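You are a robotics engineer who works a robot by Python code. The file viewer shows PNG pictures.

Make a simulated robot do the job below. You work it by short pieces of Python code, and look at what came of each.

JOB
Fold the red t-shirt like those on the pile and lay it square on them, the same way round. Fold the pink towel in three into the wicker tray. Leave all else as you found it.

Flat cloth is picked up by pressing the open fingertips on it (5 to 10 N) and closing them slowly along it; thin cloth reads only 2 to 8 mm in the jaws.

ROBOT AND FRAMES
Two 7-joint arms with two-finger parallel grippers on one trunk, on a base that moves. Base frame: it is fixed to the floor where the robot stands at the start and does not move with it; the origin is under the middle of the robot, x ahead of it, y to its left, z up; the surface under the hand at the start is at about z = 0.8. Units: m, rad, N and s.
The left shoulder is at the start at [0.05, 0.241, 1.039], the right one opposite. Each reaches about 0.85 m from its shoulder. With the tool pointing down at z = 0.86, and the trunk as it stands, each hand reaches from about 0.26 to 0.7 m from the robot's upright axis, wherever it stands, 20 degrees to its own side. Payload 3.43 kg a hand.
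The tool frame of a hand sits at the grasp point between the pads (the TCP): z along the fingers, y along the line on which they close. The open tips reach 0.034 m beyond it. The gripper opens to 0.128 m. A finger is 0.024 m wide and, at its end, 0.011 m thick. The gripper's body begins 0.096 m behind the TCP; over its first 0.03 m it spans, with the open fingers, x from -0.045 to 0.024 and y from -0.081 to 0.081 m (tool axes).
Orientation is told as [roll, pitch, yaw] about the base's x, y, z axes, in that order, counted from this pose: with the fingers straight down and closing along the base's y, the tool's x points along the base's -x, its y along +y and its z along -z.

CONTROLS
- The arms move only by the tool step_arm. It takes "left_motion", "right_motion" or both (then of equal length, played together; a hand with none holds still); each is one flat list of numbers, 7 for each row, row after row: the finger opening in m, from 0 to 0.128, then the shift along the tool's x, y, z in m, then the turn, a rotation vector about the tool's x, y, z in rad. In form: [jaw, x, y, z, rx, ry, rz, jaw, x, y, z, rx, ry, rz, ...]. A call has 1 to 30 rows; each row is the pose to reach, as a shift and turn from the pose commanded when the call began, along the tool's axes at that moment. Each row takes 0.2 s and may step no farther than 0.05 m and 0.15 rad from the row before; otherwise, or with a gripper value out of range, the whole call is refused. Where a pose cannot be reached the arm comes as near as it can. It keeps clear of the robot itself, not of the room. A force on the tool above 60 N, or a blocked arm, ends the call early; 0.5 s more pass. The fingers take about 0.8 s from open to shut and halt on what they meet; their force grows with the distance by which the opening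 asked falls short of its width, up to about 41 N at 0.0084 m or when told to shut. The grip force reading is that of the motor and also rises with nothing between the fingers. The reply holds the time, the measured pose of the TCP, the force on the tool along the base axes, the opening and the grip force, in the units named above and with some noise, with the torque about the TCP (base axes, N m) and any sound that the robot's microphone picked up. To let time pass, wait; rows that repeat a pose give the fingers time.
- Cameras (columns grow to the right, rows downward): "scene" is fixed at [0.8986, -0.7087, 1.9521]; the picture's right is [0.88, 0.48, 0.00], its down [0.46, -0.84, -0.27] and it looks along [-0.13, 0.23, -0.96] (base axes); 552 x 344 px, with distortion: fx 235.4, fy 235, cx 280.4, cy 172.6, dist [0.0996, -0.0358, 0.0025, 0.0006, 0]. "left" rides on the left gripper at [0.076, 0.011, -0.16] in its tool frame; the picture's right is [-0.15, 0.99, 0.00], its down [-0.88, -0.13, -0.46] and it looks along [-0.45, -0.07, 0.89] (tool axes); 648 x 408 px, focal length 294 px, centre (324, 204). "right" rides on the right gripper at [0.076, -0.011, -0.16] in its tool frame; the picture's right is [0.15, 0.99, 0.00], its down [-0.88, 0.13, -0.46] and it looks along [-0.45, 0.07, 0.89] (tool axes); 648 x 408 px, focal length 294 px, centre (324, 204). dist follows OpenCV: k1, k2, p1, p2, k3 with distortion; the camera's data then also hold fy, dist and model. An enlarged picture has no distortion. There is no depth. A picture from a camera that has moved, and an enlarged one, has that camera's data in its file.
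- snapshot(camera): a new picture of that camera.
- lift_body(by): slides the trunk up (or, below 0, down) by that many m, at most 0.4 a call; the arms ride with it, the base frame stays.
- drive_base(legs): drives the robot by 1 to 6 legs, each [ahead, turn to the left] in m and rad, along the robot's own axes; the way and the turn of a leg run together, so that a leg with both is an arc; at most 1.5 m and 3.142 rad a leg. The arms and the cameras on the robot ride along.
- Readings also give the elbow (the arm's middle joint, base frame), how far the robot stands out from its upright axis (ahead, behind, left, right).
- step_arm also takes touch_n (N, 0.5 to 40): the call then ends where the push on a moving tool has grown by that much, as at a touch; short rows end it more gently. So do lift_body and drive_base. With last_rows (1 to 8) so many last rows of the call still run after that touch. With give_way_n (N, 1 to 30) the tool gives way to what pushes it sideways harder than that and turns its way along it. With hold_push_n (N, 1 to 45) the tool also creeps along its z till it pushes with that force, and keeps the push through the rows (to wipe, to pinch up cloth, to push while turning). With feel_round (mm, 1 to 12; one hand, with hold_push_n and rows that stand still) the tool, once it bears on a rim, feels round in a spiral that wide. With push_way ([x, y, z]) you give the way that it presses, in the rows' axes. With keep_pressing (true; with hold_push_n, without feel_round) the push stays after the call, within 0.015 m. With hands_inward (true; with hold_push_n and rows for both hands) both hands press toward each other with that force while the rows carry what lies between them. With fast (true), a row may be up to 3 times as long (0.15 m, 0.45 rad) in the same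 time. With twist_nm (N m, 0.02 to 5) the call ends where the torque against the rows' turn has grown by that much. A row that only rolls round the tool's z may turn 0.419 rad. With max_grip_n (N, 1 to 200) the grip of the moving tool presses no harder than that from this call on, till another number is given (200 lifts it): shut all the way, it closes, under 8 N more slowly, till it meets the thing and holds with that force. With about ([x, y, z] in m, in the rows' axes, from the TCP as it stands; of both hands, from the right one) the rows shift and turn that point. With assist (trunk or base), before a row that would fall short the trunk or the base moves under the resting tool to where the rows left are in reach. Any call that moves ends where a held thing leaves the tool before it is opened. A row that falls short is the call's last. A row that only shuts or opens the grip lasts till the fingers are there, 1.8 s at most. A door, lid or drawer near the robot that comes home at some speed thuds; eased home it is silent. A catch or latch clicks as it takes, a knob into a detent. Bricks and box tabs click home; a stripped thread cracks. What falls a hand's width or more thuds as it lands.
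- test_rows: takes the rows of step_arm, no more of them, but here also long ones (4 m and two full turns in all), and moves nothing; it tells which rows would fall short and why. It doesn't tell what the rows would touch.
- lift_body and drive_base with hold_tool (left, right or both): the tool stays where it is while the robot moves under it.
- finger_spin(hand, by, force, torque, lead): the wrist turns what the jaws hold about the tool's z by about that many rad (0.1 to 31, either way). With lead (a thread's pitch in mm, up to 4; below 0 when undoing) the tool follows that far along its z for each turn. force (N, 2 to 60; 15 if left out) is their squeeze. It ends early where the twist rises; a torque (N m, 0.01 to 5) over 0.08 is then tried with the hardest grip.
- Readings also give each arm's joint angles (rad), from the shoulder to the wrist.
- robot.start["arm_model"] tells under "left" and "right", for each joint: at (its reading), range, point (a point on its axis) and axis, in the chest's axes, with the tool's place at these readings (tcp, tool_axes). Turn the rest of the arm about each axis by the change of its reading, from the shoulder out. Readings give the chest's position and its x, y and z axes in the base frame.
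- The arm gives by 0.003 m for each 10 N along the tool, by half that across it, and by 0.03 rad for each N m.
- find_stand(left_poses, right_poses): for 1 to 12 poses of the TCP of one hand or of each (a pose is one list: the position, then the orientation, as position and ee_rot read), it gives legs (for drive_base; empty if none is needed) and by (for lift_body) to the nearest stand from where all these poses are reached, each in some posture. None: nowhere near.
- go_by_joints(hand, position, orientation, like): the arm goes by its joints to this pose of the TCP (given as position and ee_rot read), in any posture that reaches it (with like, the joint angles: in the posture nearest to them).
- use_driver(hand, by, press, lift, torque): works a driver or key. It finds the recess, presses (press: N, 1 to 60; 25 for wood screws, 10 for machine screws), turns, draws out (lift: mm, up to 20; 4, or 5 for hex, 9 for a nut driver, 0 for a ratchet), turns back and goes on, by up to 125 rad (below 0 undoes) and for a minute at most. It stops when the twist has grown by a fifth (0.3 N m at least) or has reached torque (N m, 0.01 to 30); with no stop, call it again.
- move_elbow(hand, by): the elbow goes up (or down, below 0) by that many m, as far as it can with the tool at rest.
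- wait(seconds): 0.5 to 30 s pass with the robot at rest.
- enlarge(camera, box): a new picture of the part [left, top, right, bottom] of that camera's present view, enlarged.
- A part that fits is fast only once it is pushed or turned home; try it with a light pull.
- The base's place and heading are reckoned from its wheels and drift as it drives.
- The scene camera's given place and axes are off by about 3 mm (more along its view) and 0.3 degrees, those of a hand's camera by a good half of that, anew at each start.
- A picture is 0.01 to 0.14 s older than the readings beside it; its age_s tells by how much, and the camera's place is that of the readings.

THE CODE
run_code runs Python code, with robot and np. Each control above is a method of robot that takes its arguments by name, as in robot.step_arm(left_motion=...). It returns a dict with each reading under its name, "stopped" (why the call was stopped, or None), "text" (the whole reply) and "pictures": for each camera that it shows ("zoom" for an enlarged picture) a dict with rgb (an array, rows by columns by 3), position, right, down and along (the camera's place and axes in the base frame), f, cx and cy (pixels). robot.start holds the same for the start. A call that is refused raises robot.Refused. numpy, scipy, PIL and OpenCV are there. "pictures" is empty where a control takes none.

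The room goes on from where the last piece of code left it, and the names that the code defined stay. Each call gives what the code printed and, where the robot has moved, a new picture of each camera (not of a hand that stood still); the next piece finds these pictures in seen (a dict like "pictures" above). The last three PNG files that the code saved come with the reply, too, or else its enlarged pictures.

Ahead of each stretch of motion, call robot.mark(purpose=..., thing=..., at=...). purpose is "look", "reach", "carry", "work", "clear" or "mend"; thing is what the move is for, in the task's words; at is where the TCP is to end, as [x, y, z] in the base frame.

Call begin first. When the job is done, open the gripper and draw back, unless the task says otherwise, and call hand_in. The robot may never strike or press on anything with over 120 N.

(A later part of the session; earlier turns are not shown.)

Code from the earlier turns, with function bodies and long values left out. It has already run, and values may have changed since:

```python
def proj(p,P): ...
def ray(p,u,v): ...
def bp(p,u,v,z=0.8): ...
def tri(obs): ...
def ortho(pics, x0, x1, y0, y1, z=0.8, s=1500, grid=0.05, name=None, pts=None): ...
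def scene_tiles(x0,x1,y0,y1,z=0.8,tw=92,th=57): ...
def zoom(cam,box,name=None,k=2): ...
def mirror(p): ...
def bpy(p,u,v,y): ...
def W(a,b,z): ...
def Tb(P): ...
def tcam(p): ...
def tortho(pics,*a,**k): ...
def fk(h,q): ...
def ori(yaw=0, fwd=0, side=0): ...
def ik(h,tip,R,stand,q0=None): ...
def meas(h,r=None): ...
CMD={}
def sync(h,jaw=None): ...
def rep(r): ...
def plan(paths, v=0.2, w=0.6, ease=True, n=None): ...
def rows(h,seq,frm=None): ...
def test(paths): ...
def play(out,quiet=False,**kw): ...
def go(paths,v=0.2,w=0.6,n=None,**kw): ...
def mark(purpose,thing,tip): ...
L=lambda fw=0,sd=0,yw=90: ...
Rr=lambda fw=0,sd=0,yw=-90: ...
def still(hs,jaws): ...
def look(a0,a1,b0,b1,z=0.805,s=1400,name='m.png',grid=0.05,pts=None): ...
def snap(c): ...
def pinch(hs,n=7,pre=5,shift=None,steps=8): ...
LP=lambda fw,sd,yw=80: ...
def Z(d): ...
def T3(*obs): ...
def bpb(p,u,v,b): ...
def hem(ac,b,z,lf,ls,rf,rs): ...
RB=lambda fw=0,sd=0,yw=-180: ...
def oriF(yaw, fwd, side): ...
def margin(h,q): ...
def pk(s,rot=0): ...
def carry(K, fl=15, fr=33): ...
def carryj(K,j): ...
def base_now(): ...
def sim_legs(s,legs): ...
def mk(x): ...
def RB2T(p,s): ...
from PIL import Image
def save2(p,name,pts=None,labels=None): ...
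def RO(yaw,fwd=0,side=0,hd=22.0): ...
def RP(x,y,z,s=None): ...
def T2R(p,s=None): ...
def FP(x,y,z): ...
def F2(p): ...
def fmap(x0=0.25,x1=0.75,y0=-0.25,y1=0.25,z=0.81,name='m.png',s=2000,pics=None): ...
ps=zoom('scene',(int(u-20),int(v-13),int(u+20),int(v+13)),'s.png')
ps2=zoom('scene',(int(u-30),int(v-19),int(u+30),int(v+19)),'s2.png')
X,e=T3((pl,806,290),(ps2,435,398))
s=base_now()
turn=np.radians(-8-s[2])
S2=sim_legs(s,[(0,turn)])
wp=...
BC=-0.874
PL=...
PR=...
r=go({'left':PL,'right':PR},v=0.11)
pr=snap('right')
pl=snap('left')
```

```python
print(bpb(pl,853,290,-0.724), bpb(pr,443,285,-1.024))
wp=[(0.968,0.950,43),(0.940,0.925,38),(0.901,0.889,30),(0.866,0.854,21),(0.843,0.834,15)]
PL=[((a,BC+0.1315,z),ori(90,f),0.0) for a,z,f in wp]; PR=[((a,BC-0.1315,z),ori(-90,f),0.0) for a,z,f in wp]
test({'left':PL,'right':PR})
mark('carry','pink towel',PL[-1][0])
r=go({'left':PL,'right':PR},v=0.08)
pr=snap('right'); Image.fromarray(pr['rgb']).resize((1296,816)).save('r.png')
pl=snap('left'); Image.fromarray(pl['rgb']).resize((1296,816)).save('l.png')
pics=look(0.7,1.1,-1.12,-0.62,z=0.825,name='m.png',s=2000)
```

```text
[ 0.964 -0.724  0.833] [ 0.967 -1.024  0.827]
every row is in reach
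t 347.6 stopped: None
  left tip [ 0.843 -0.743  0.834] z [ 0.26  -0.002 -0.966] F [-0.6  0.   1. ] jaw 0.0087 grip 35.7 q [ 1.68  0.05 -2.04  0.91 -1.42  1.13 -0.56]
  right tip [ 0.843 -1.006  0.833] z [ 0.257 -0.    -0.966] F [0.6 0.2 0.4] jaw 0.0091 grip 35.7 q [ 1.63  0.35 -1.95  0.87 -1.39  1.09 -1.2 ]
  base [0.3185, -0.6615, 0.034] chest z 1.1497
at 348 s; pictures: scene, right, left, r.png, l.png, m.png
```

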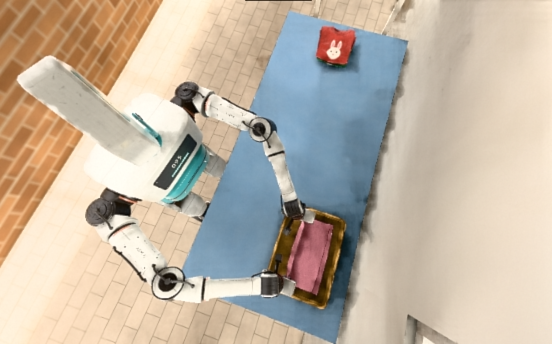

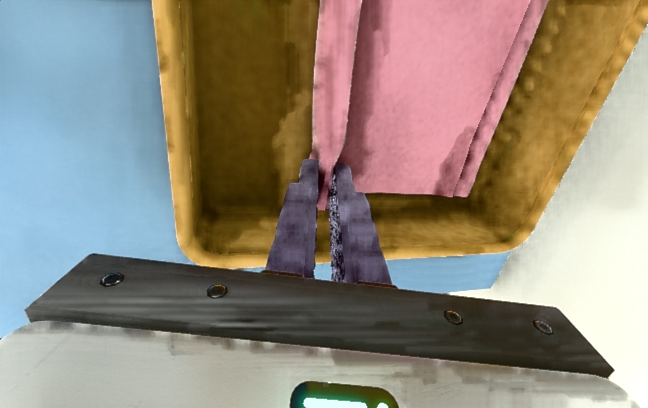

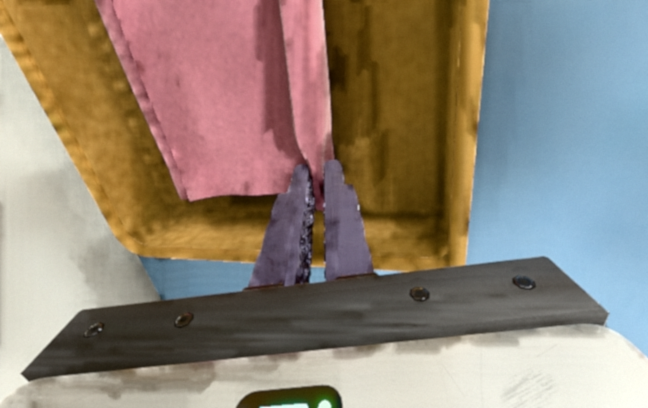

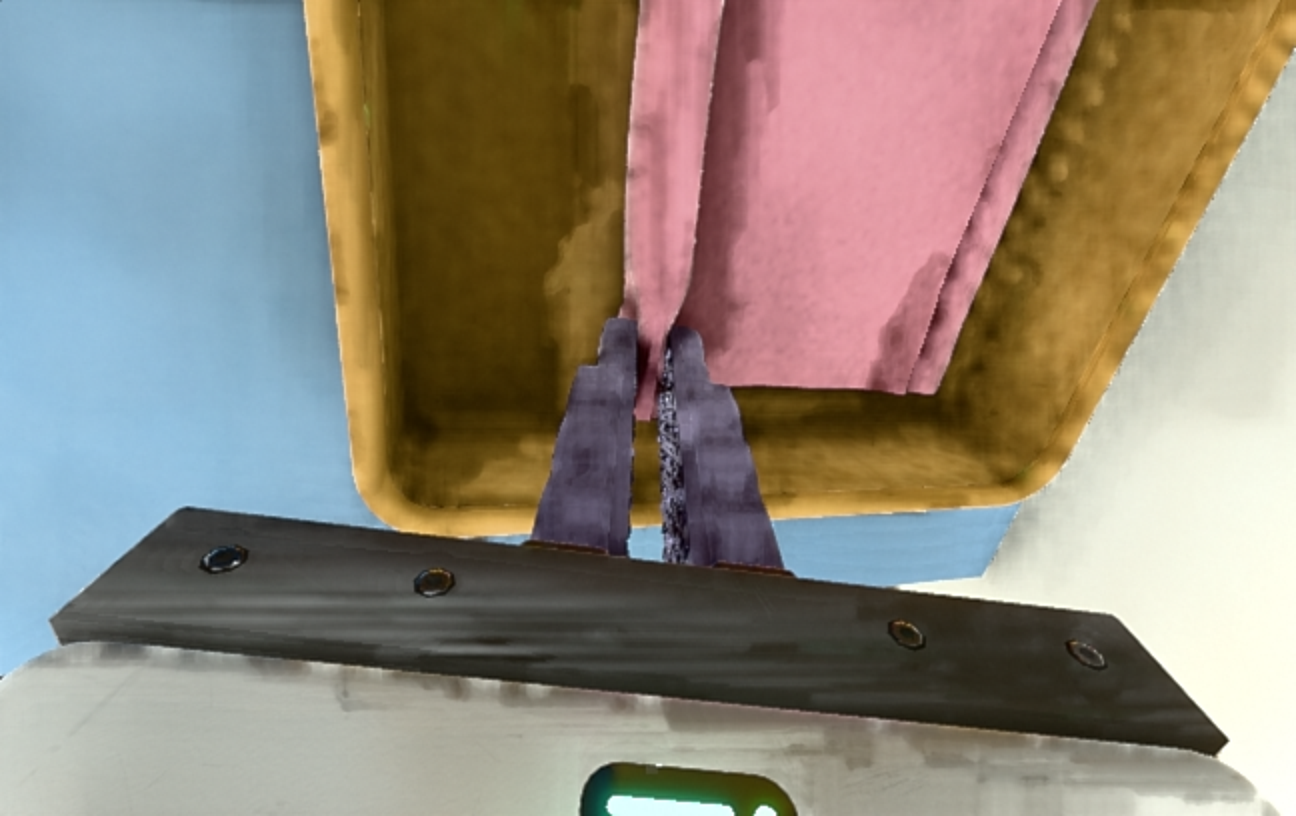

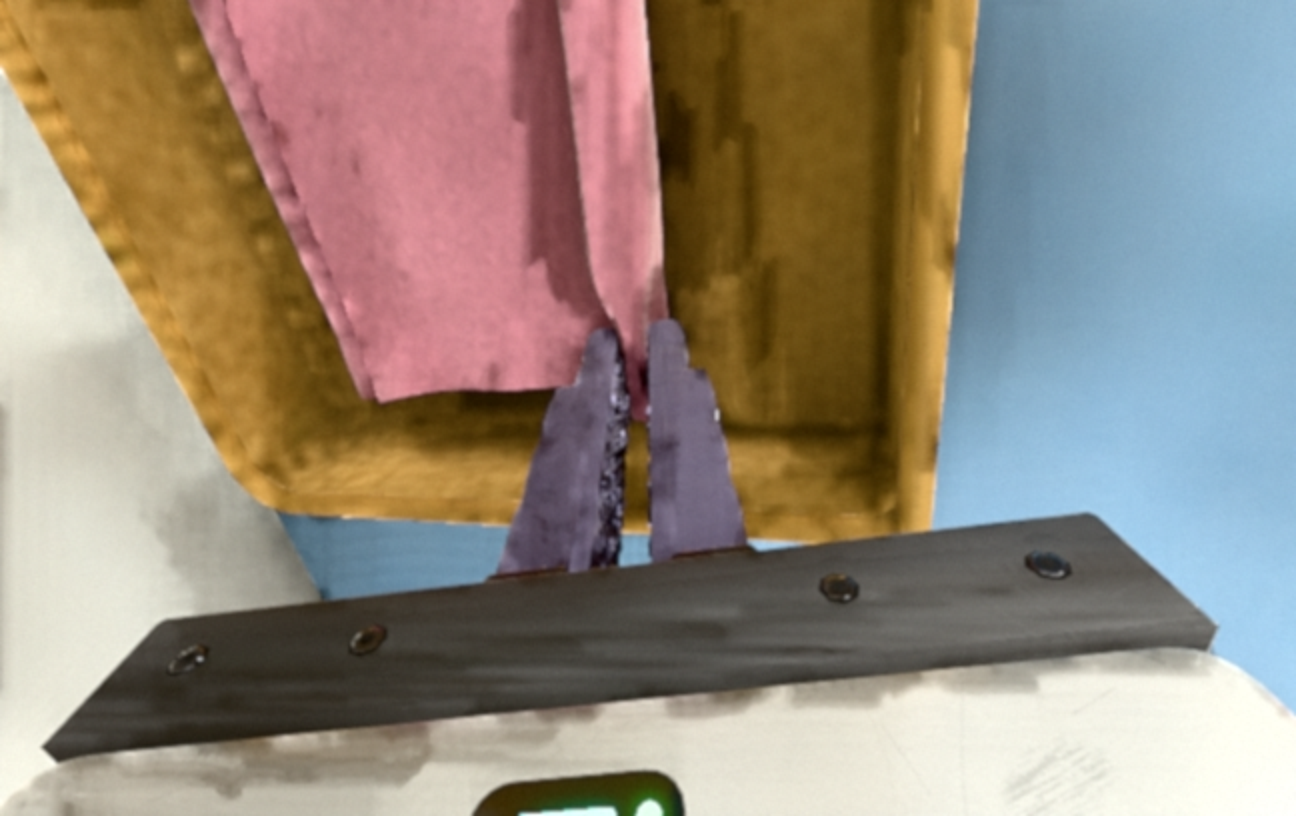

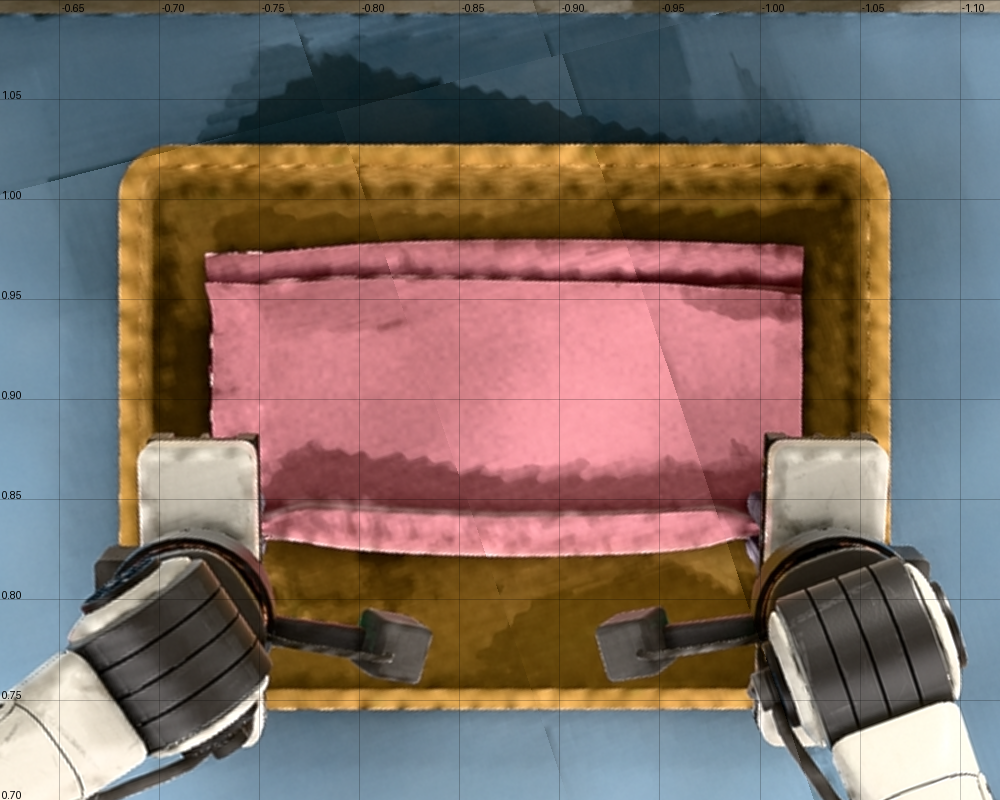

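```python
st_=[(0.838,0.832,0.018,14),(0.833,0.831,0.028,13),(0.830,0.831,0.034,12),(0.829,0.831,0.034,12),(0.824,0.833,0.034,11),(0.820,0.838,0.034,10),(0.818,0.855,0.034,10),(0.814,0.88,0.036,10),(0.805,0.91,0.04,10),(0.79,0.935,0.045,10)]
PL=[(np.array((a,BC+0.1315,z)),ori(90,f),j) for a,z,j,f in st_]; PR=[(np.array((a,BC-0.1315,z)),ori(-90,f),j) for a,z,j,f in st_]
test({'left':PL,'right':PR})
mark('clear','pink towel',PL[-1][0])
r=play({'left':PL,'right':PR})
pr=snap('right'); Image.fromarray(pr['rgb']).resize((1296,816)).save('r.png')
pl=snap('left'); Image.fromarray(pl['rgb']).resize((1296,816)).save('l.png')
pics=look(0.7,1.1,-1.12,-0.62,z=0.825,name='m.png',s=2000)
```

```text
every row is in reach
t 350.1 stopped: None
  left tip [ 0.79  -0.742  0.935] z [ 0.177 -0.004 -0.984] F [-1.2 -0.1 -1.6] jaw 0.0448 grip 0.1 q [ 1.88  0.14 -1.94  1.12 -1.31  1.34 -0.5 ]
  right tip [ 0.79  -1.006  0.935] z [ 0.179 -0.002 -0.984] F [-0.4  0.1 -1.6] jaw 0.0456 grip 0.0 q [ 1.84  0.48 -1.91  1.12 -1.34  1.33 -1.11]
  base [0.3184, -0.6616, 0.034] chest z 1.1497
at 350 s; pictures: scene, right, left, r.png, l.png, m.png
```

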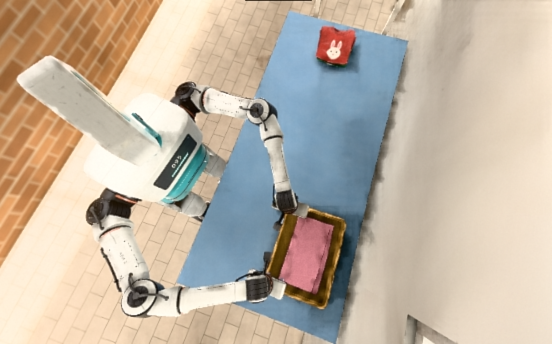

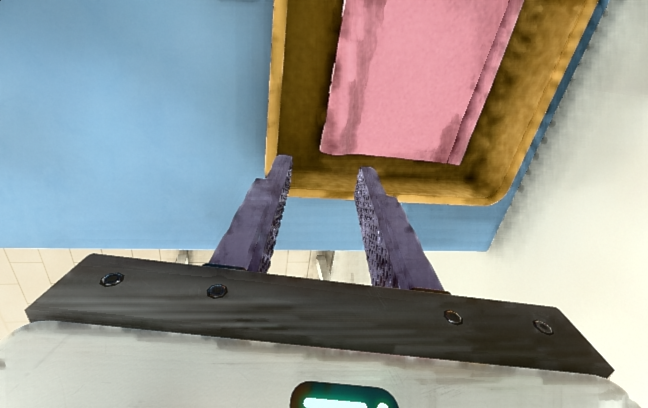

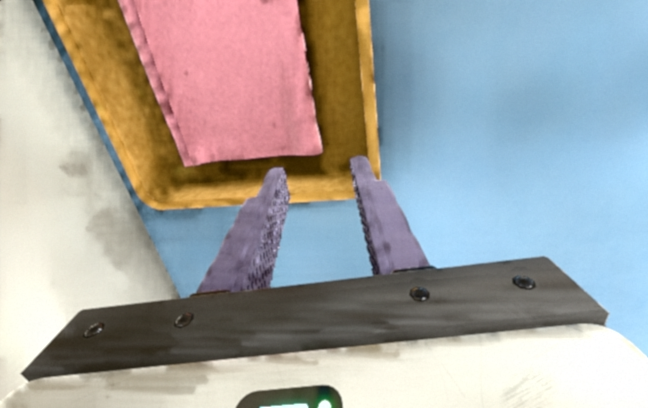

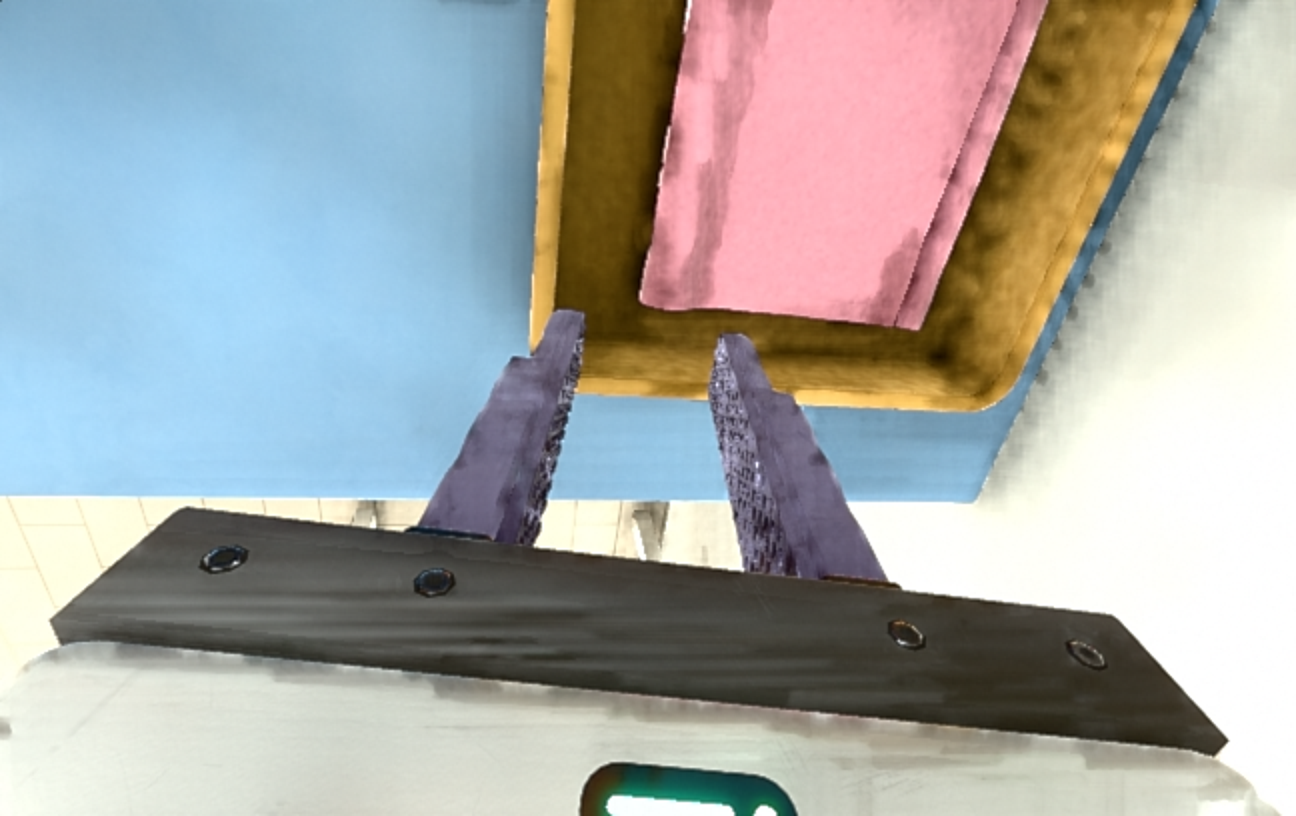

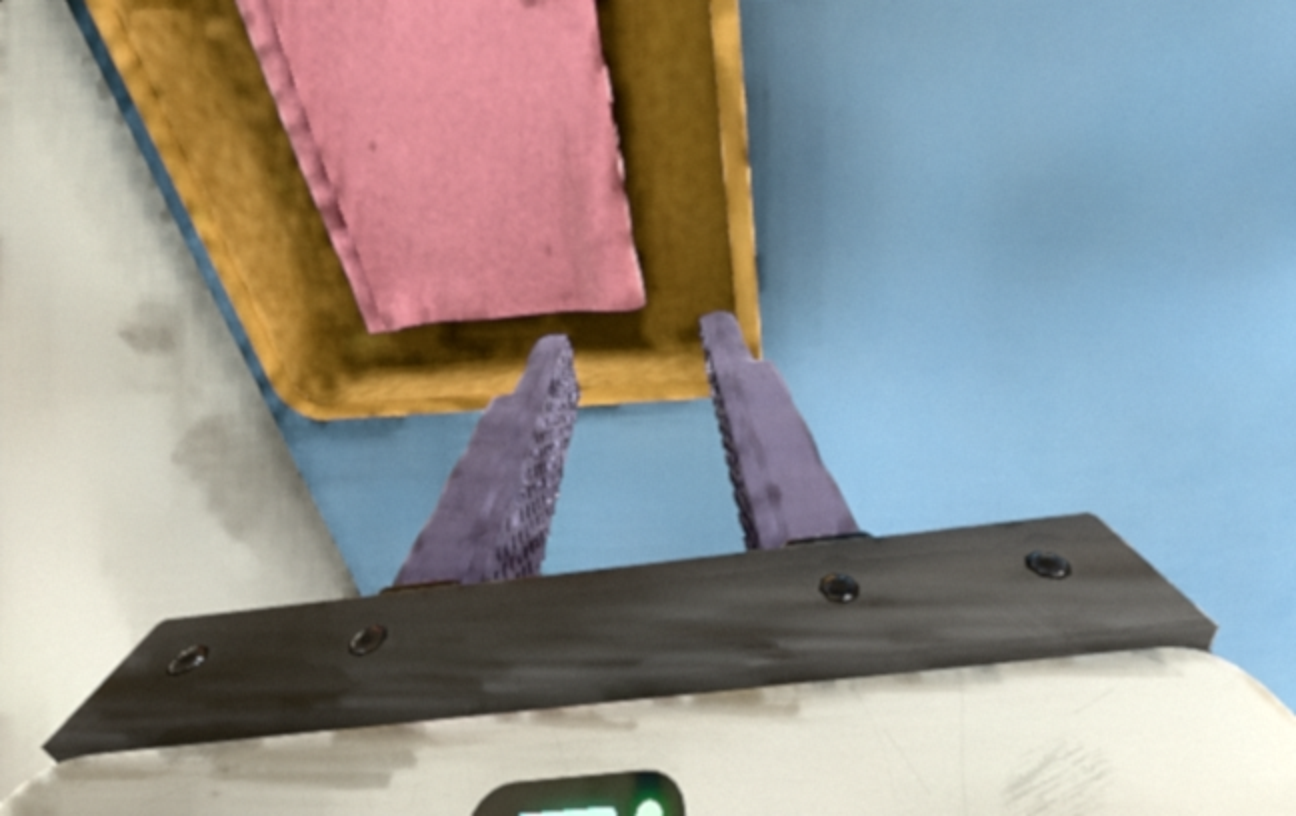

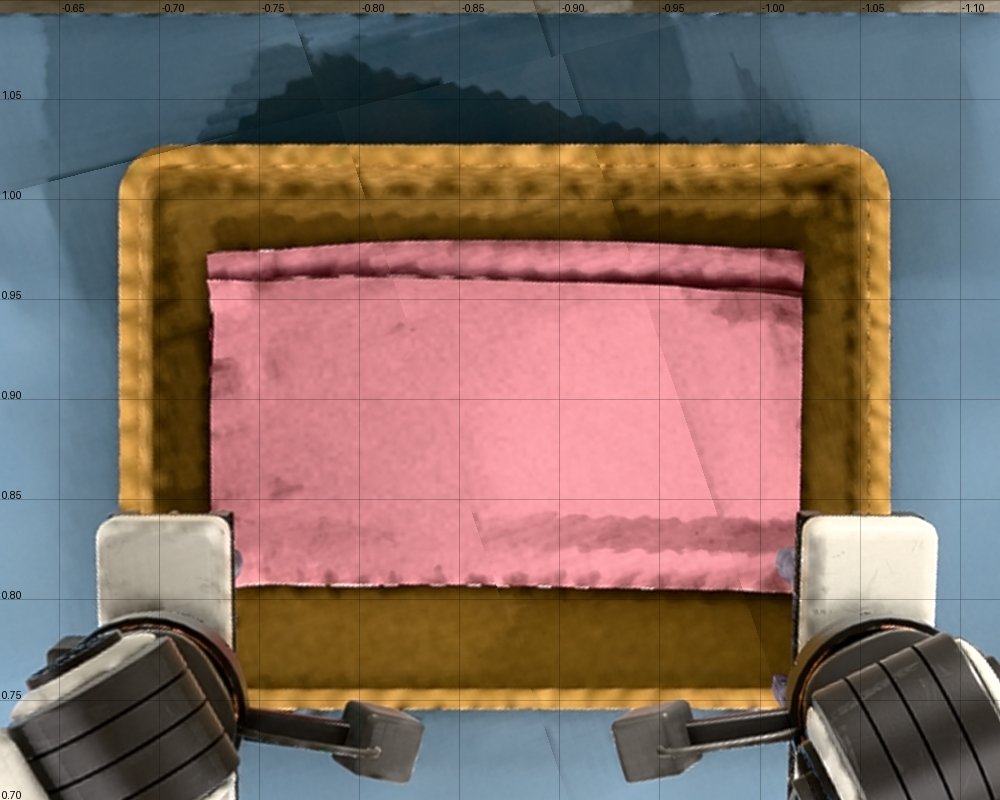

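```python
P={'left':[((0.60,-0.63,1.02),ori(84,5),0.08)],'right':[((0.56,-0.99,1.02),ori(-96,5),0.08)]}
test(P)
mark('clear','pink towel',P['left'][0][0])
r=go(P,v=0.2)
look(0.7,1.1,-1.12,-0.62,z=0.825,name='m.png',s=2000)
look(0.52,0.92,0.02,0.45,z=0.855,name='m2.png',s=2000)
sc=snap('scene'); u,v=proj(sc,np.array([W(0.71,0.235,0.84)]))[0]; zoom('scene',(int(u-45),int(max(0,v-28)),int(u+45),int(v+28)),'s.png');
```

```text
every row is in reach
t 352.5 stopped: None
  left tip [ 0.6  -0.63  1.02] z [ 0.082  0.001 -0.997] F [-0.9 -0.9 -0.3] jaw 0.0806 grip 0.1 q [ 2.23  0.64 -1.85  1.99 -1.13  1.48 -0.27]
  right tip [ 0.56 -0.99  1.02] z [ 0.091 -0.002 -0.996] F [ 0.6  1.  -1.3] jaw 0.0806 grip 0.0 q [ 2.23  0.93 -1.88  2.02 -1.2   1.56 -0.57]
  base [0.3185, -0.6616, 0.034] chest z 1.1488
at 353 s; pictures: scene, right, left, m.png, m2.png, s.png
```

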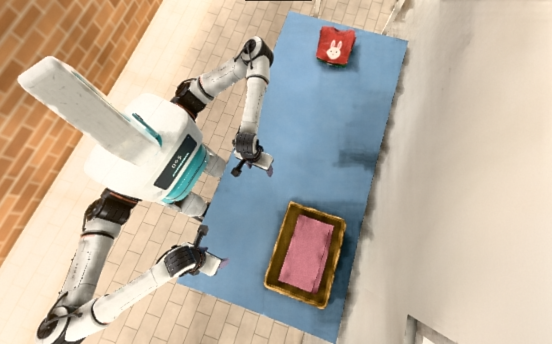

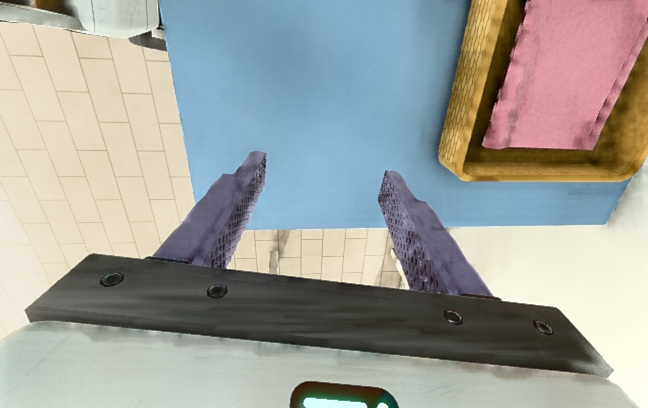

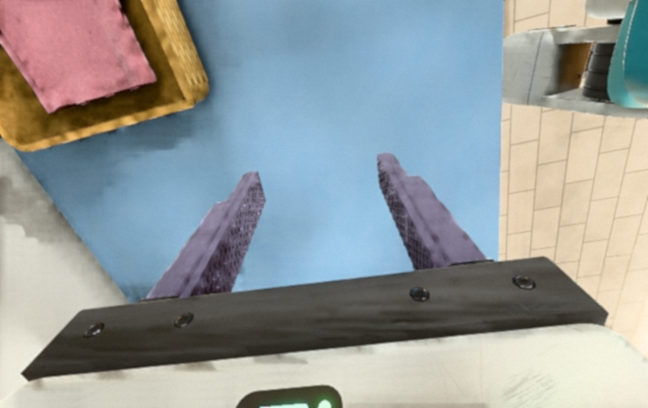

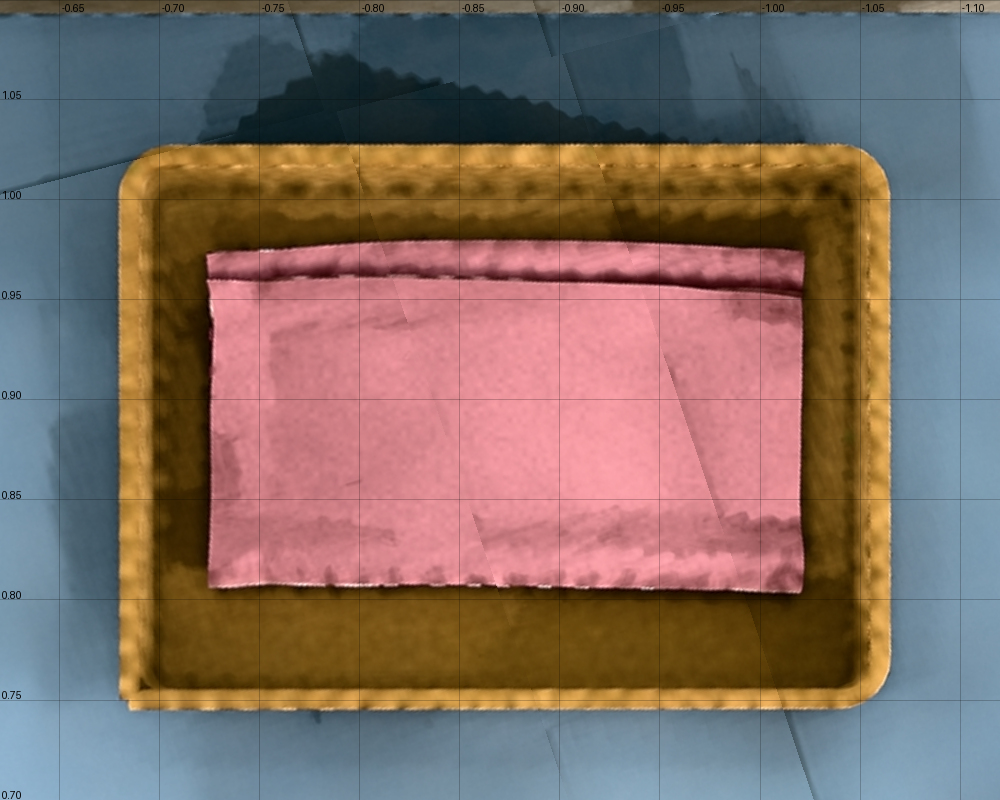

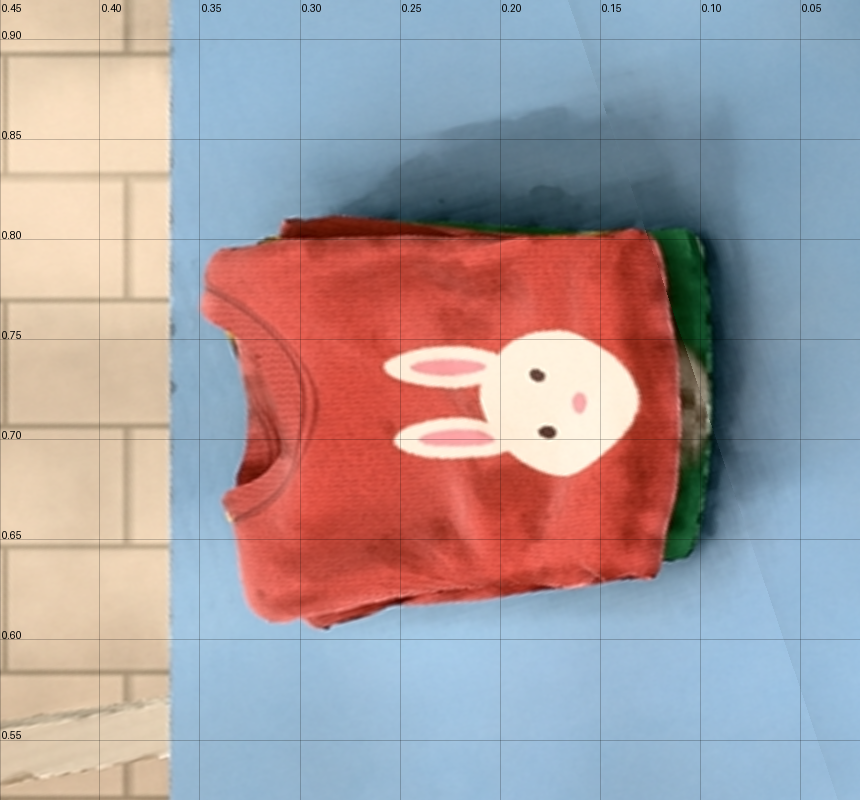

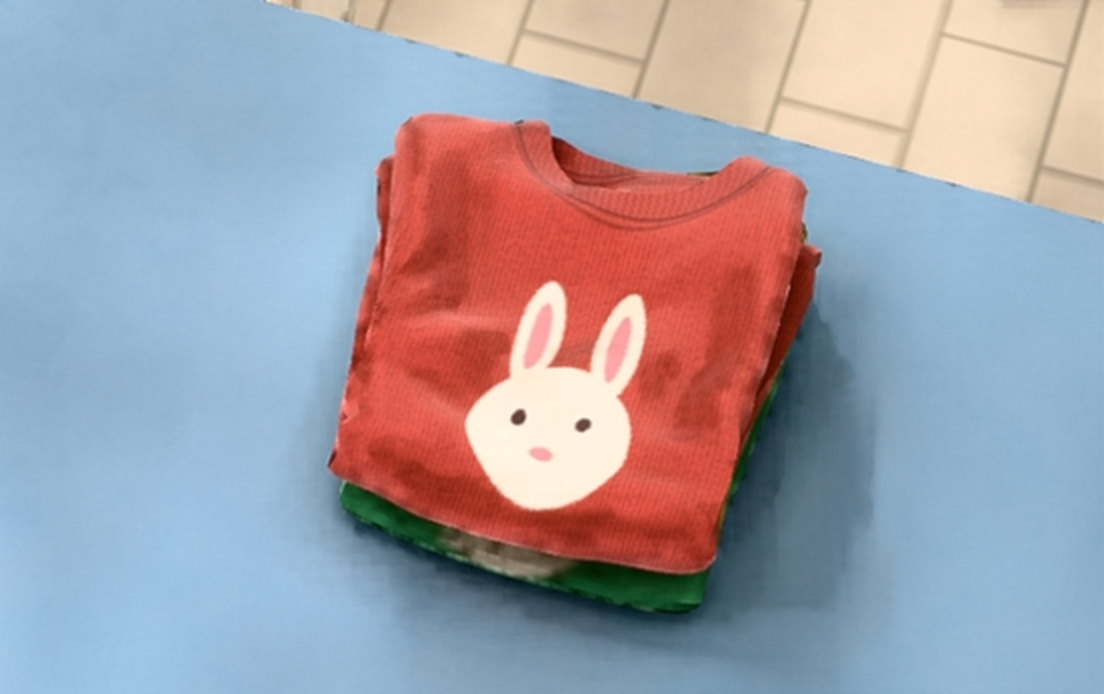

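Request:
hand_in()

```text
Handed in.
```

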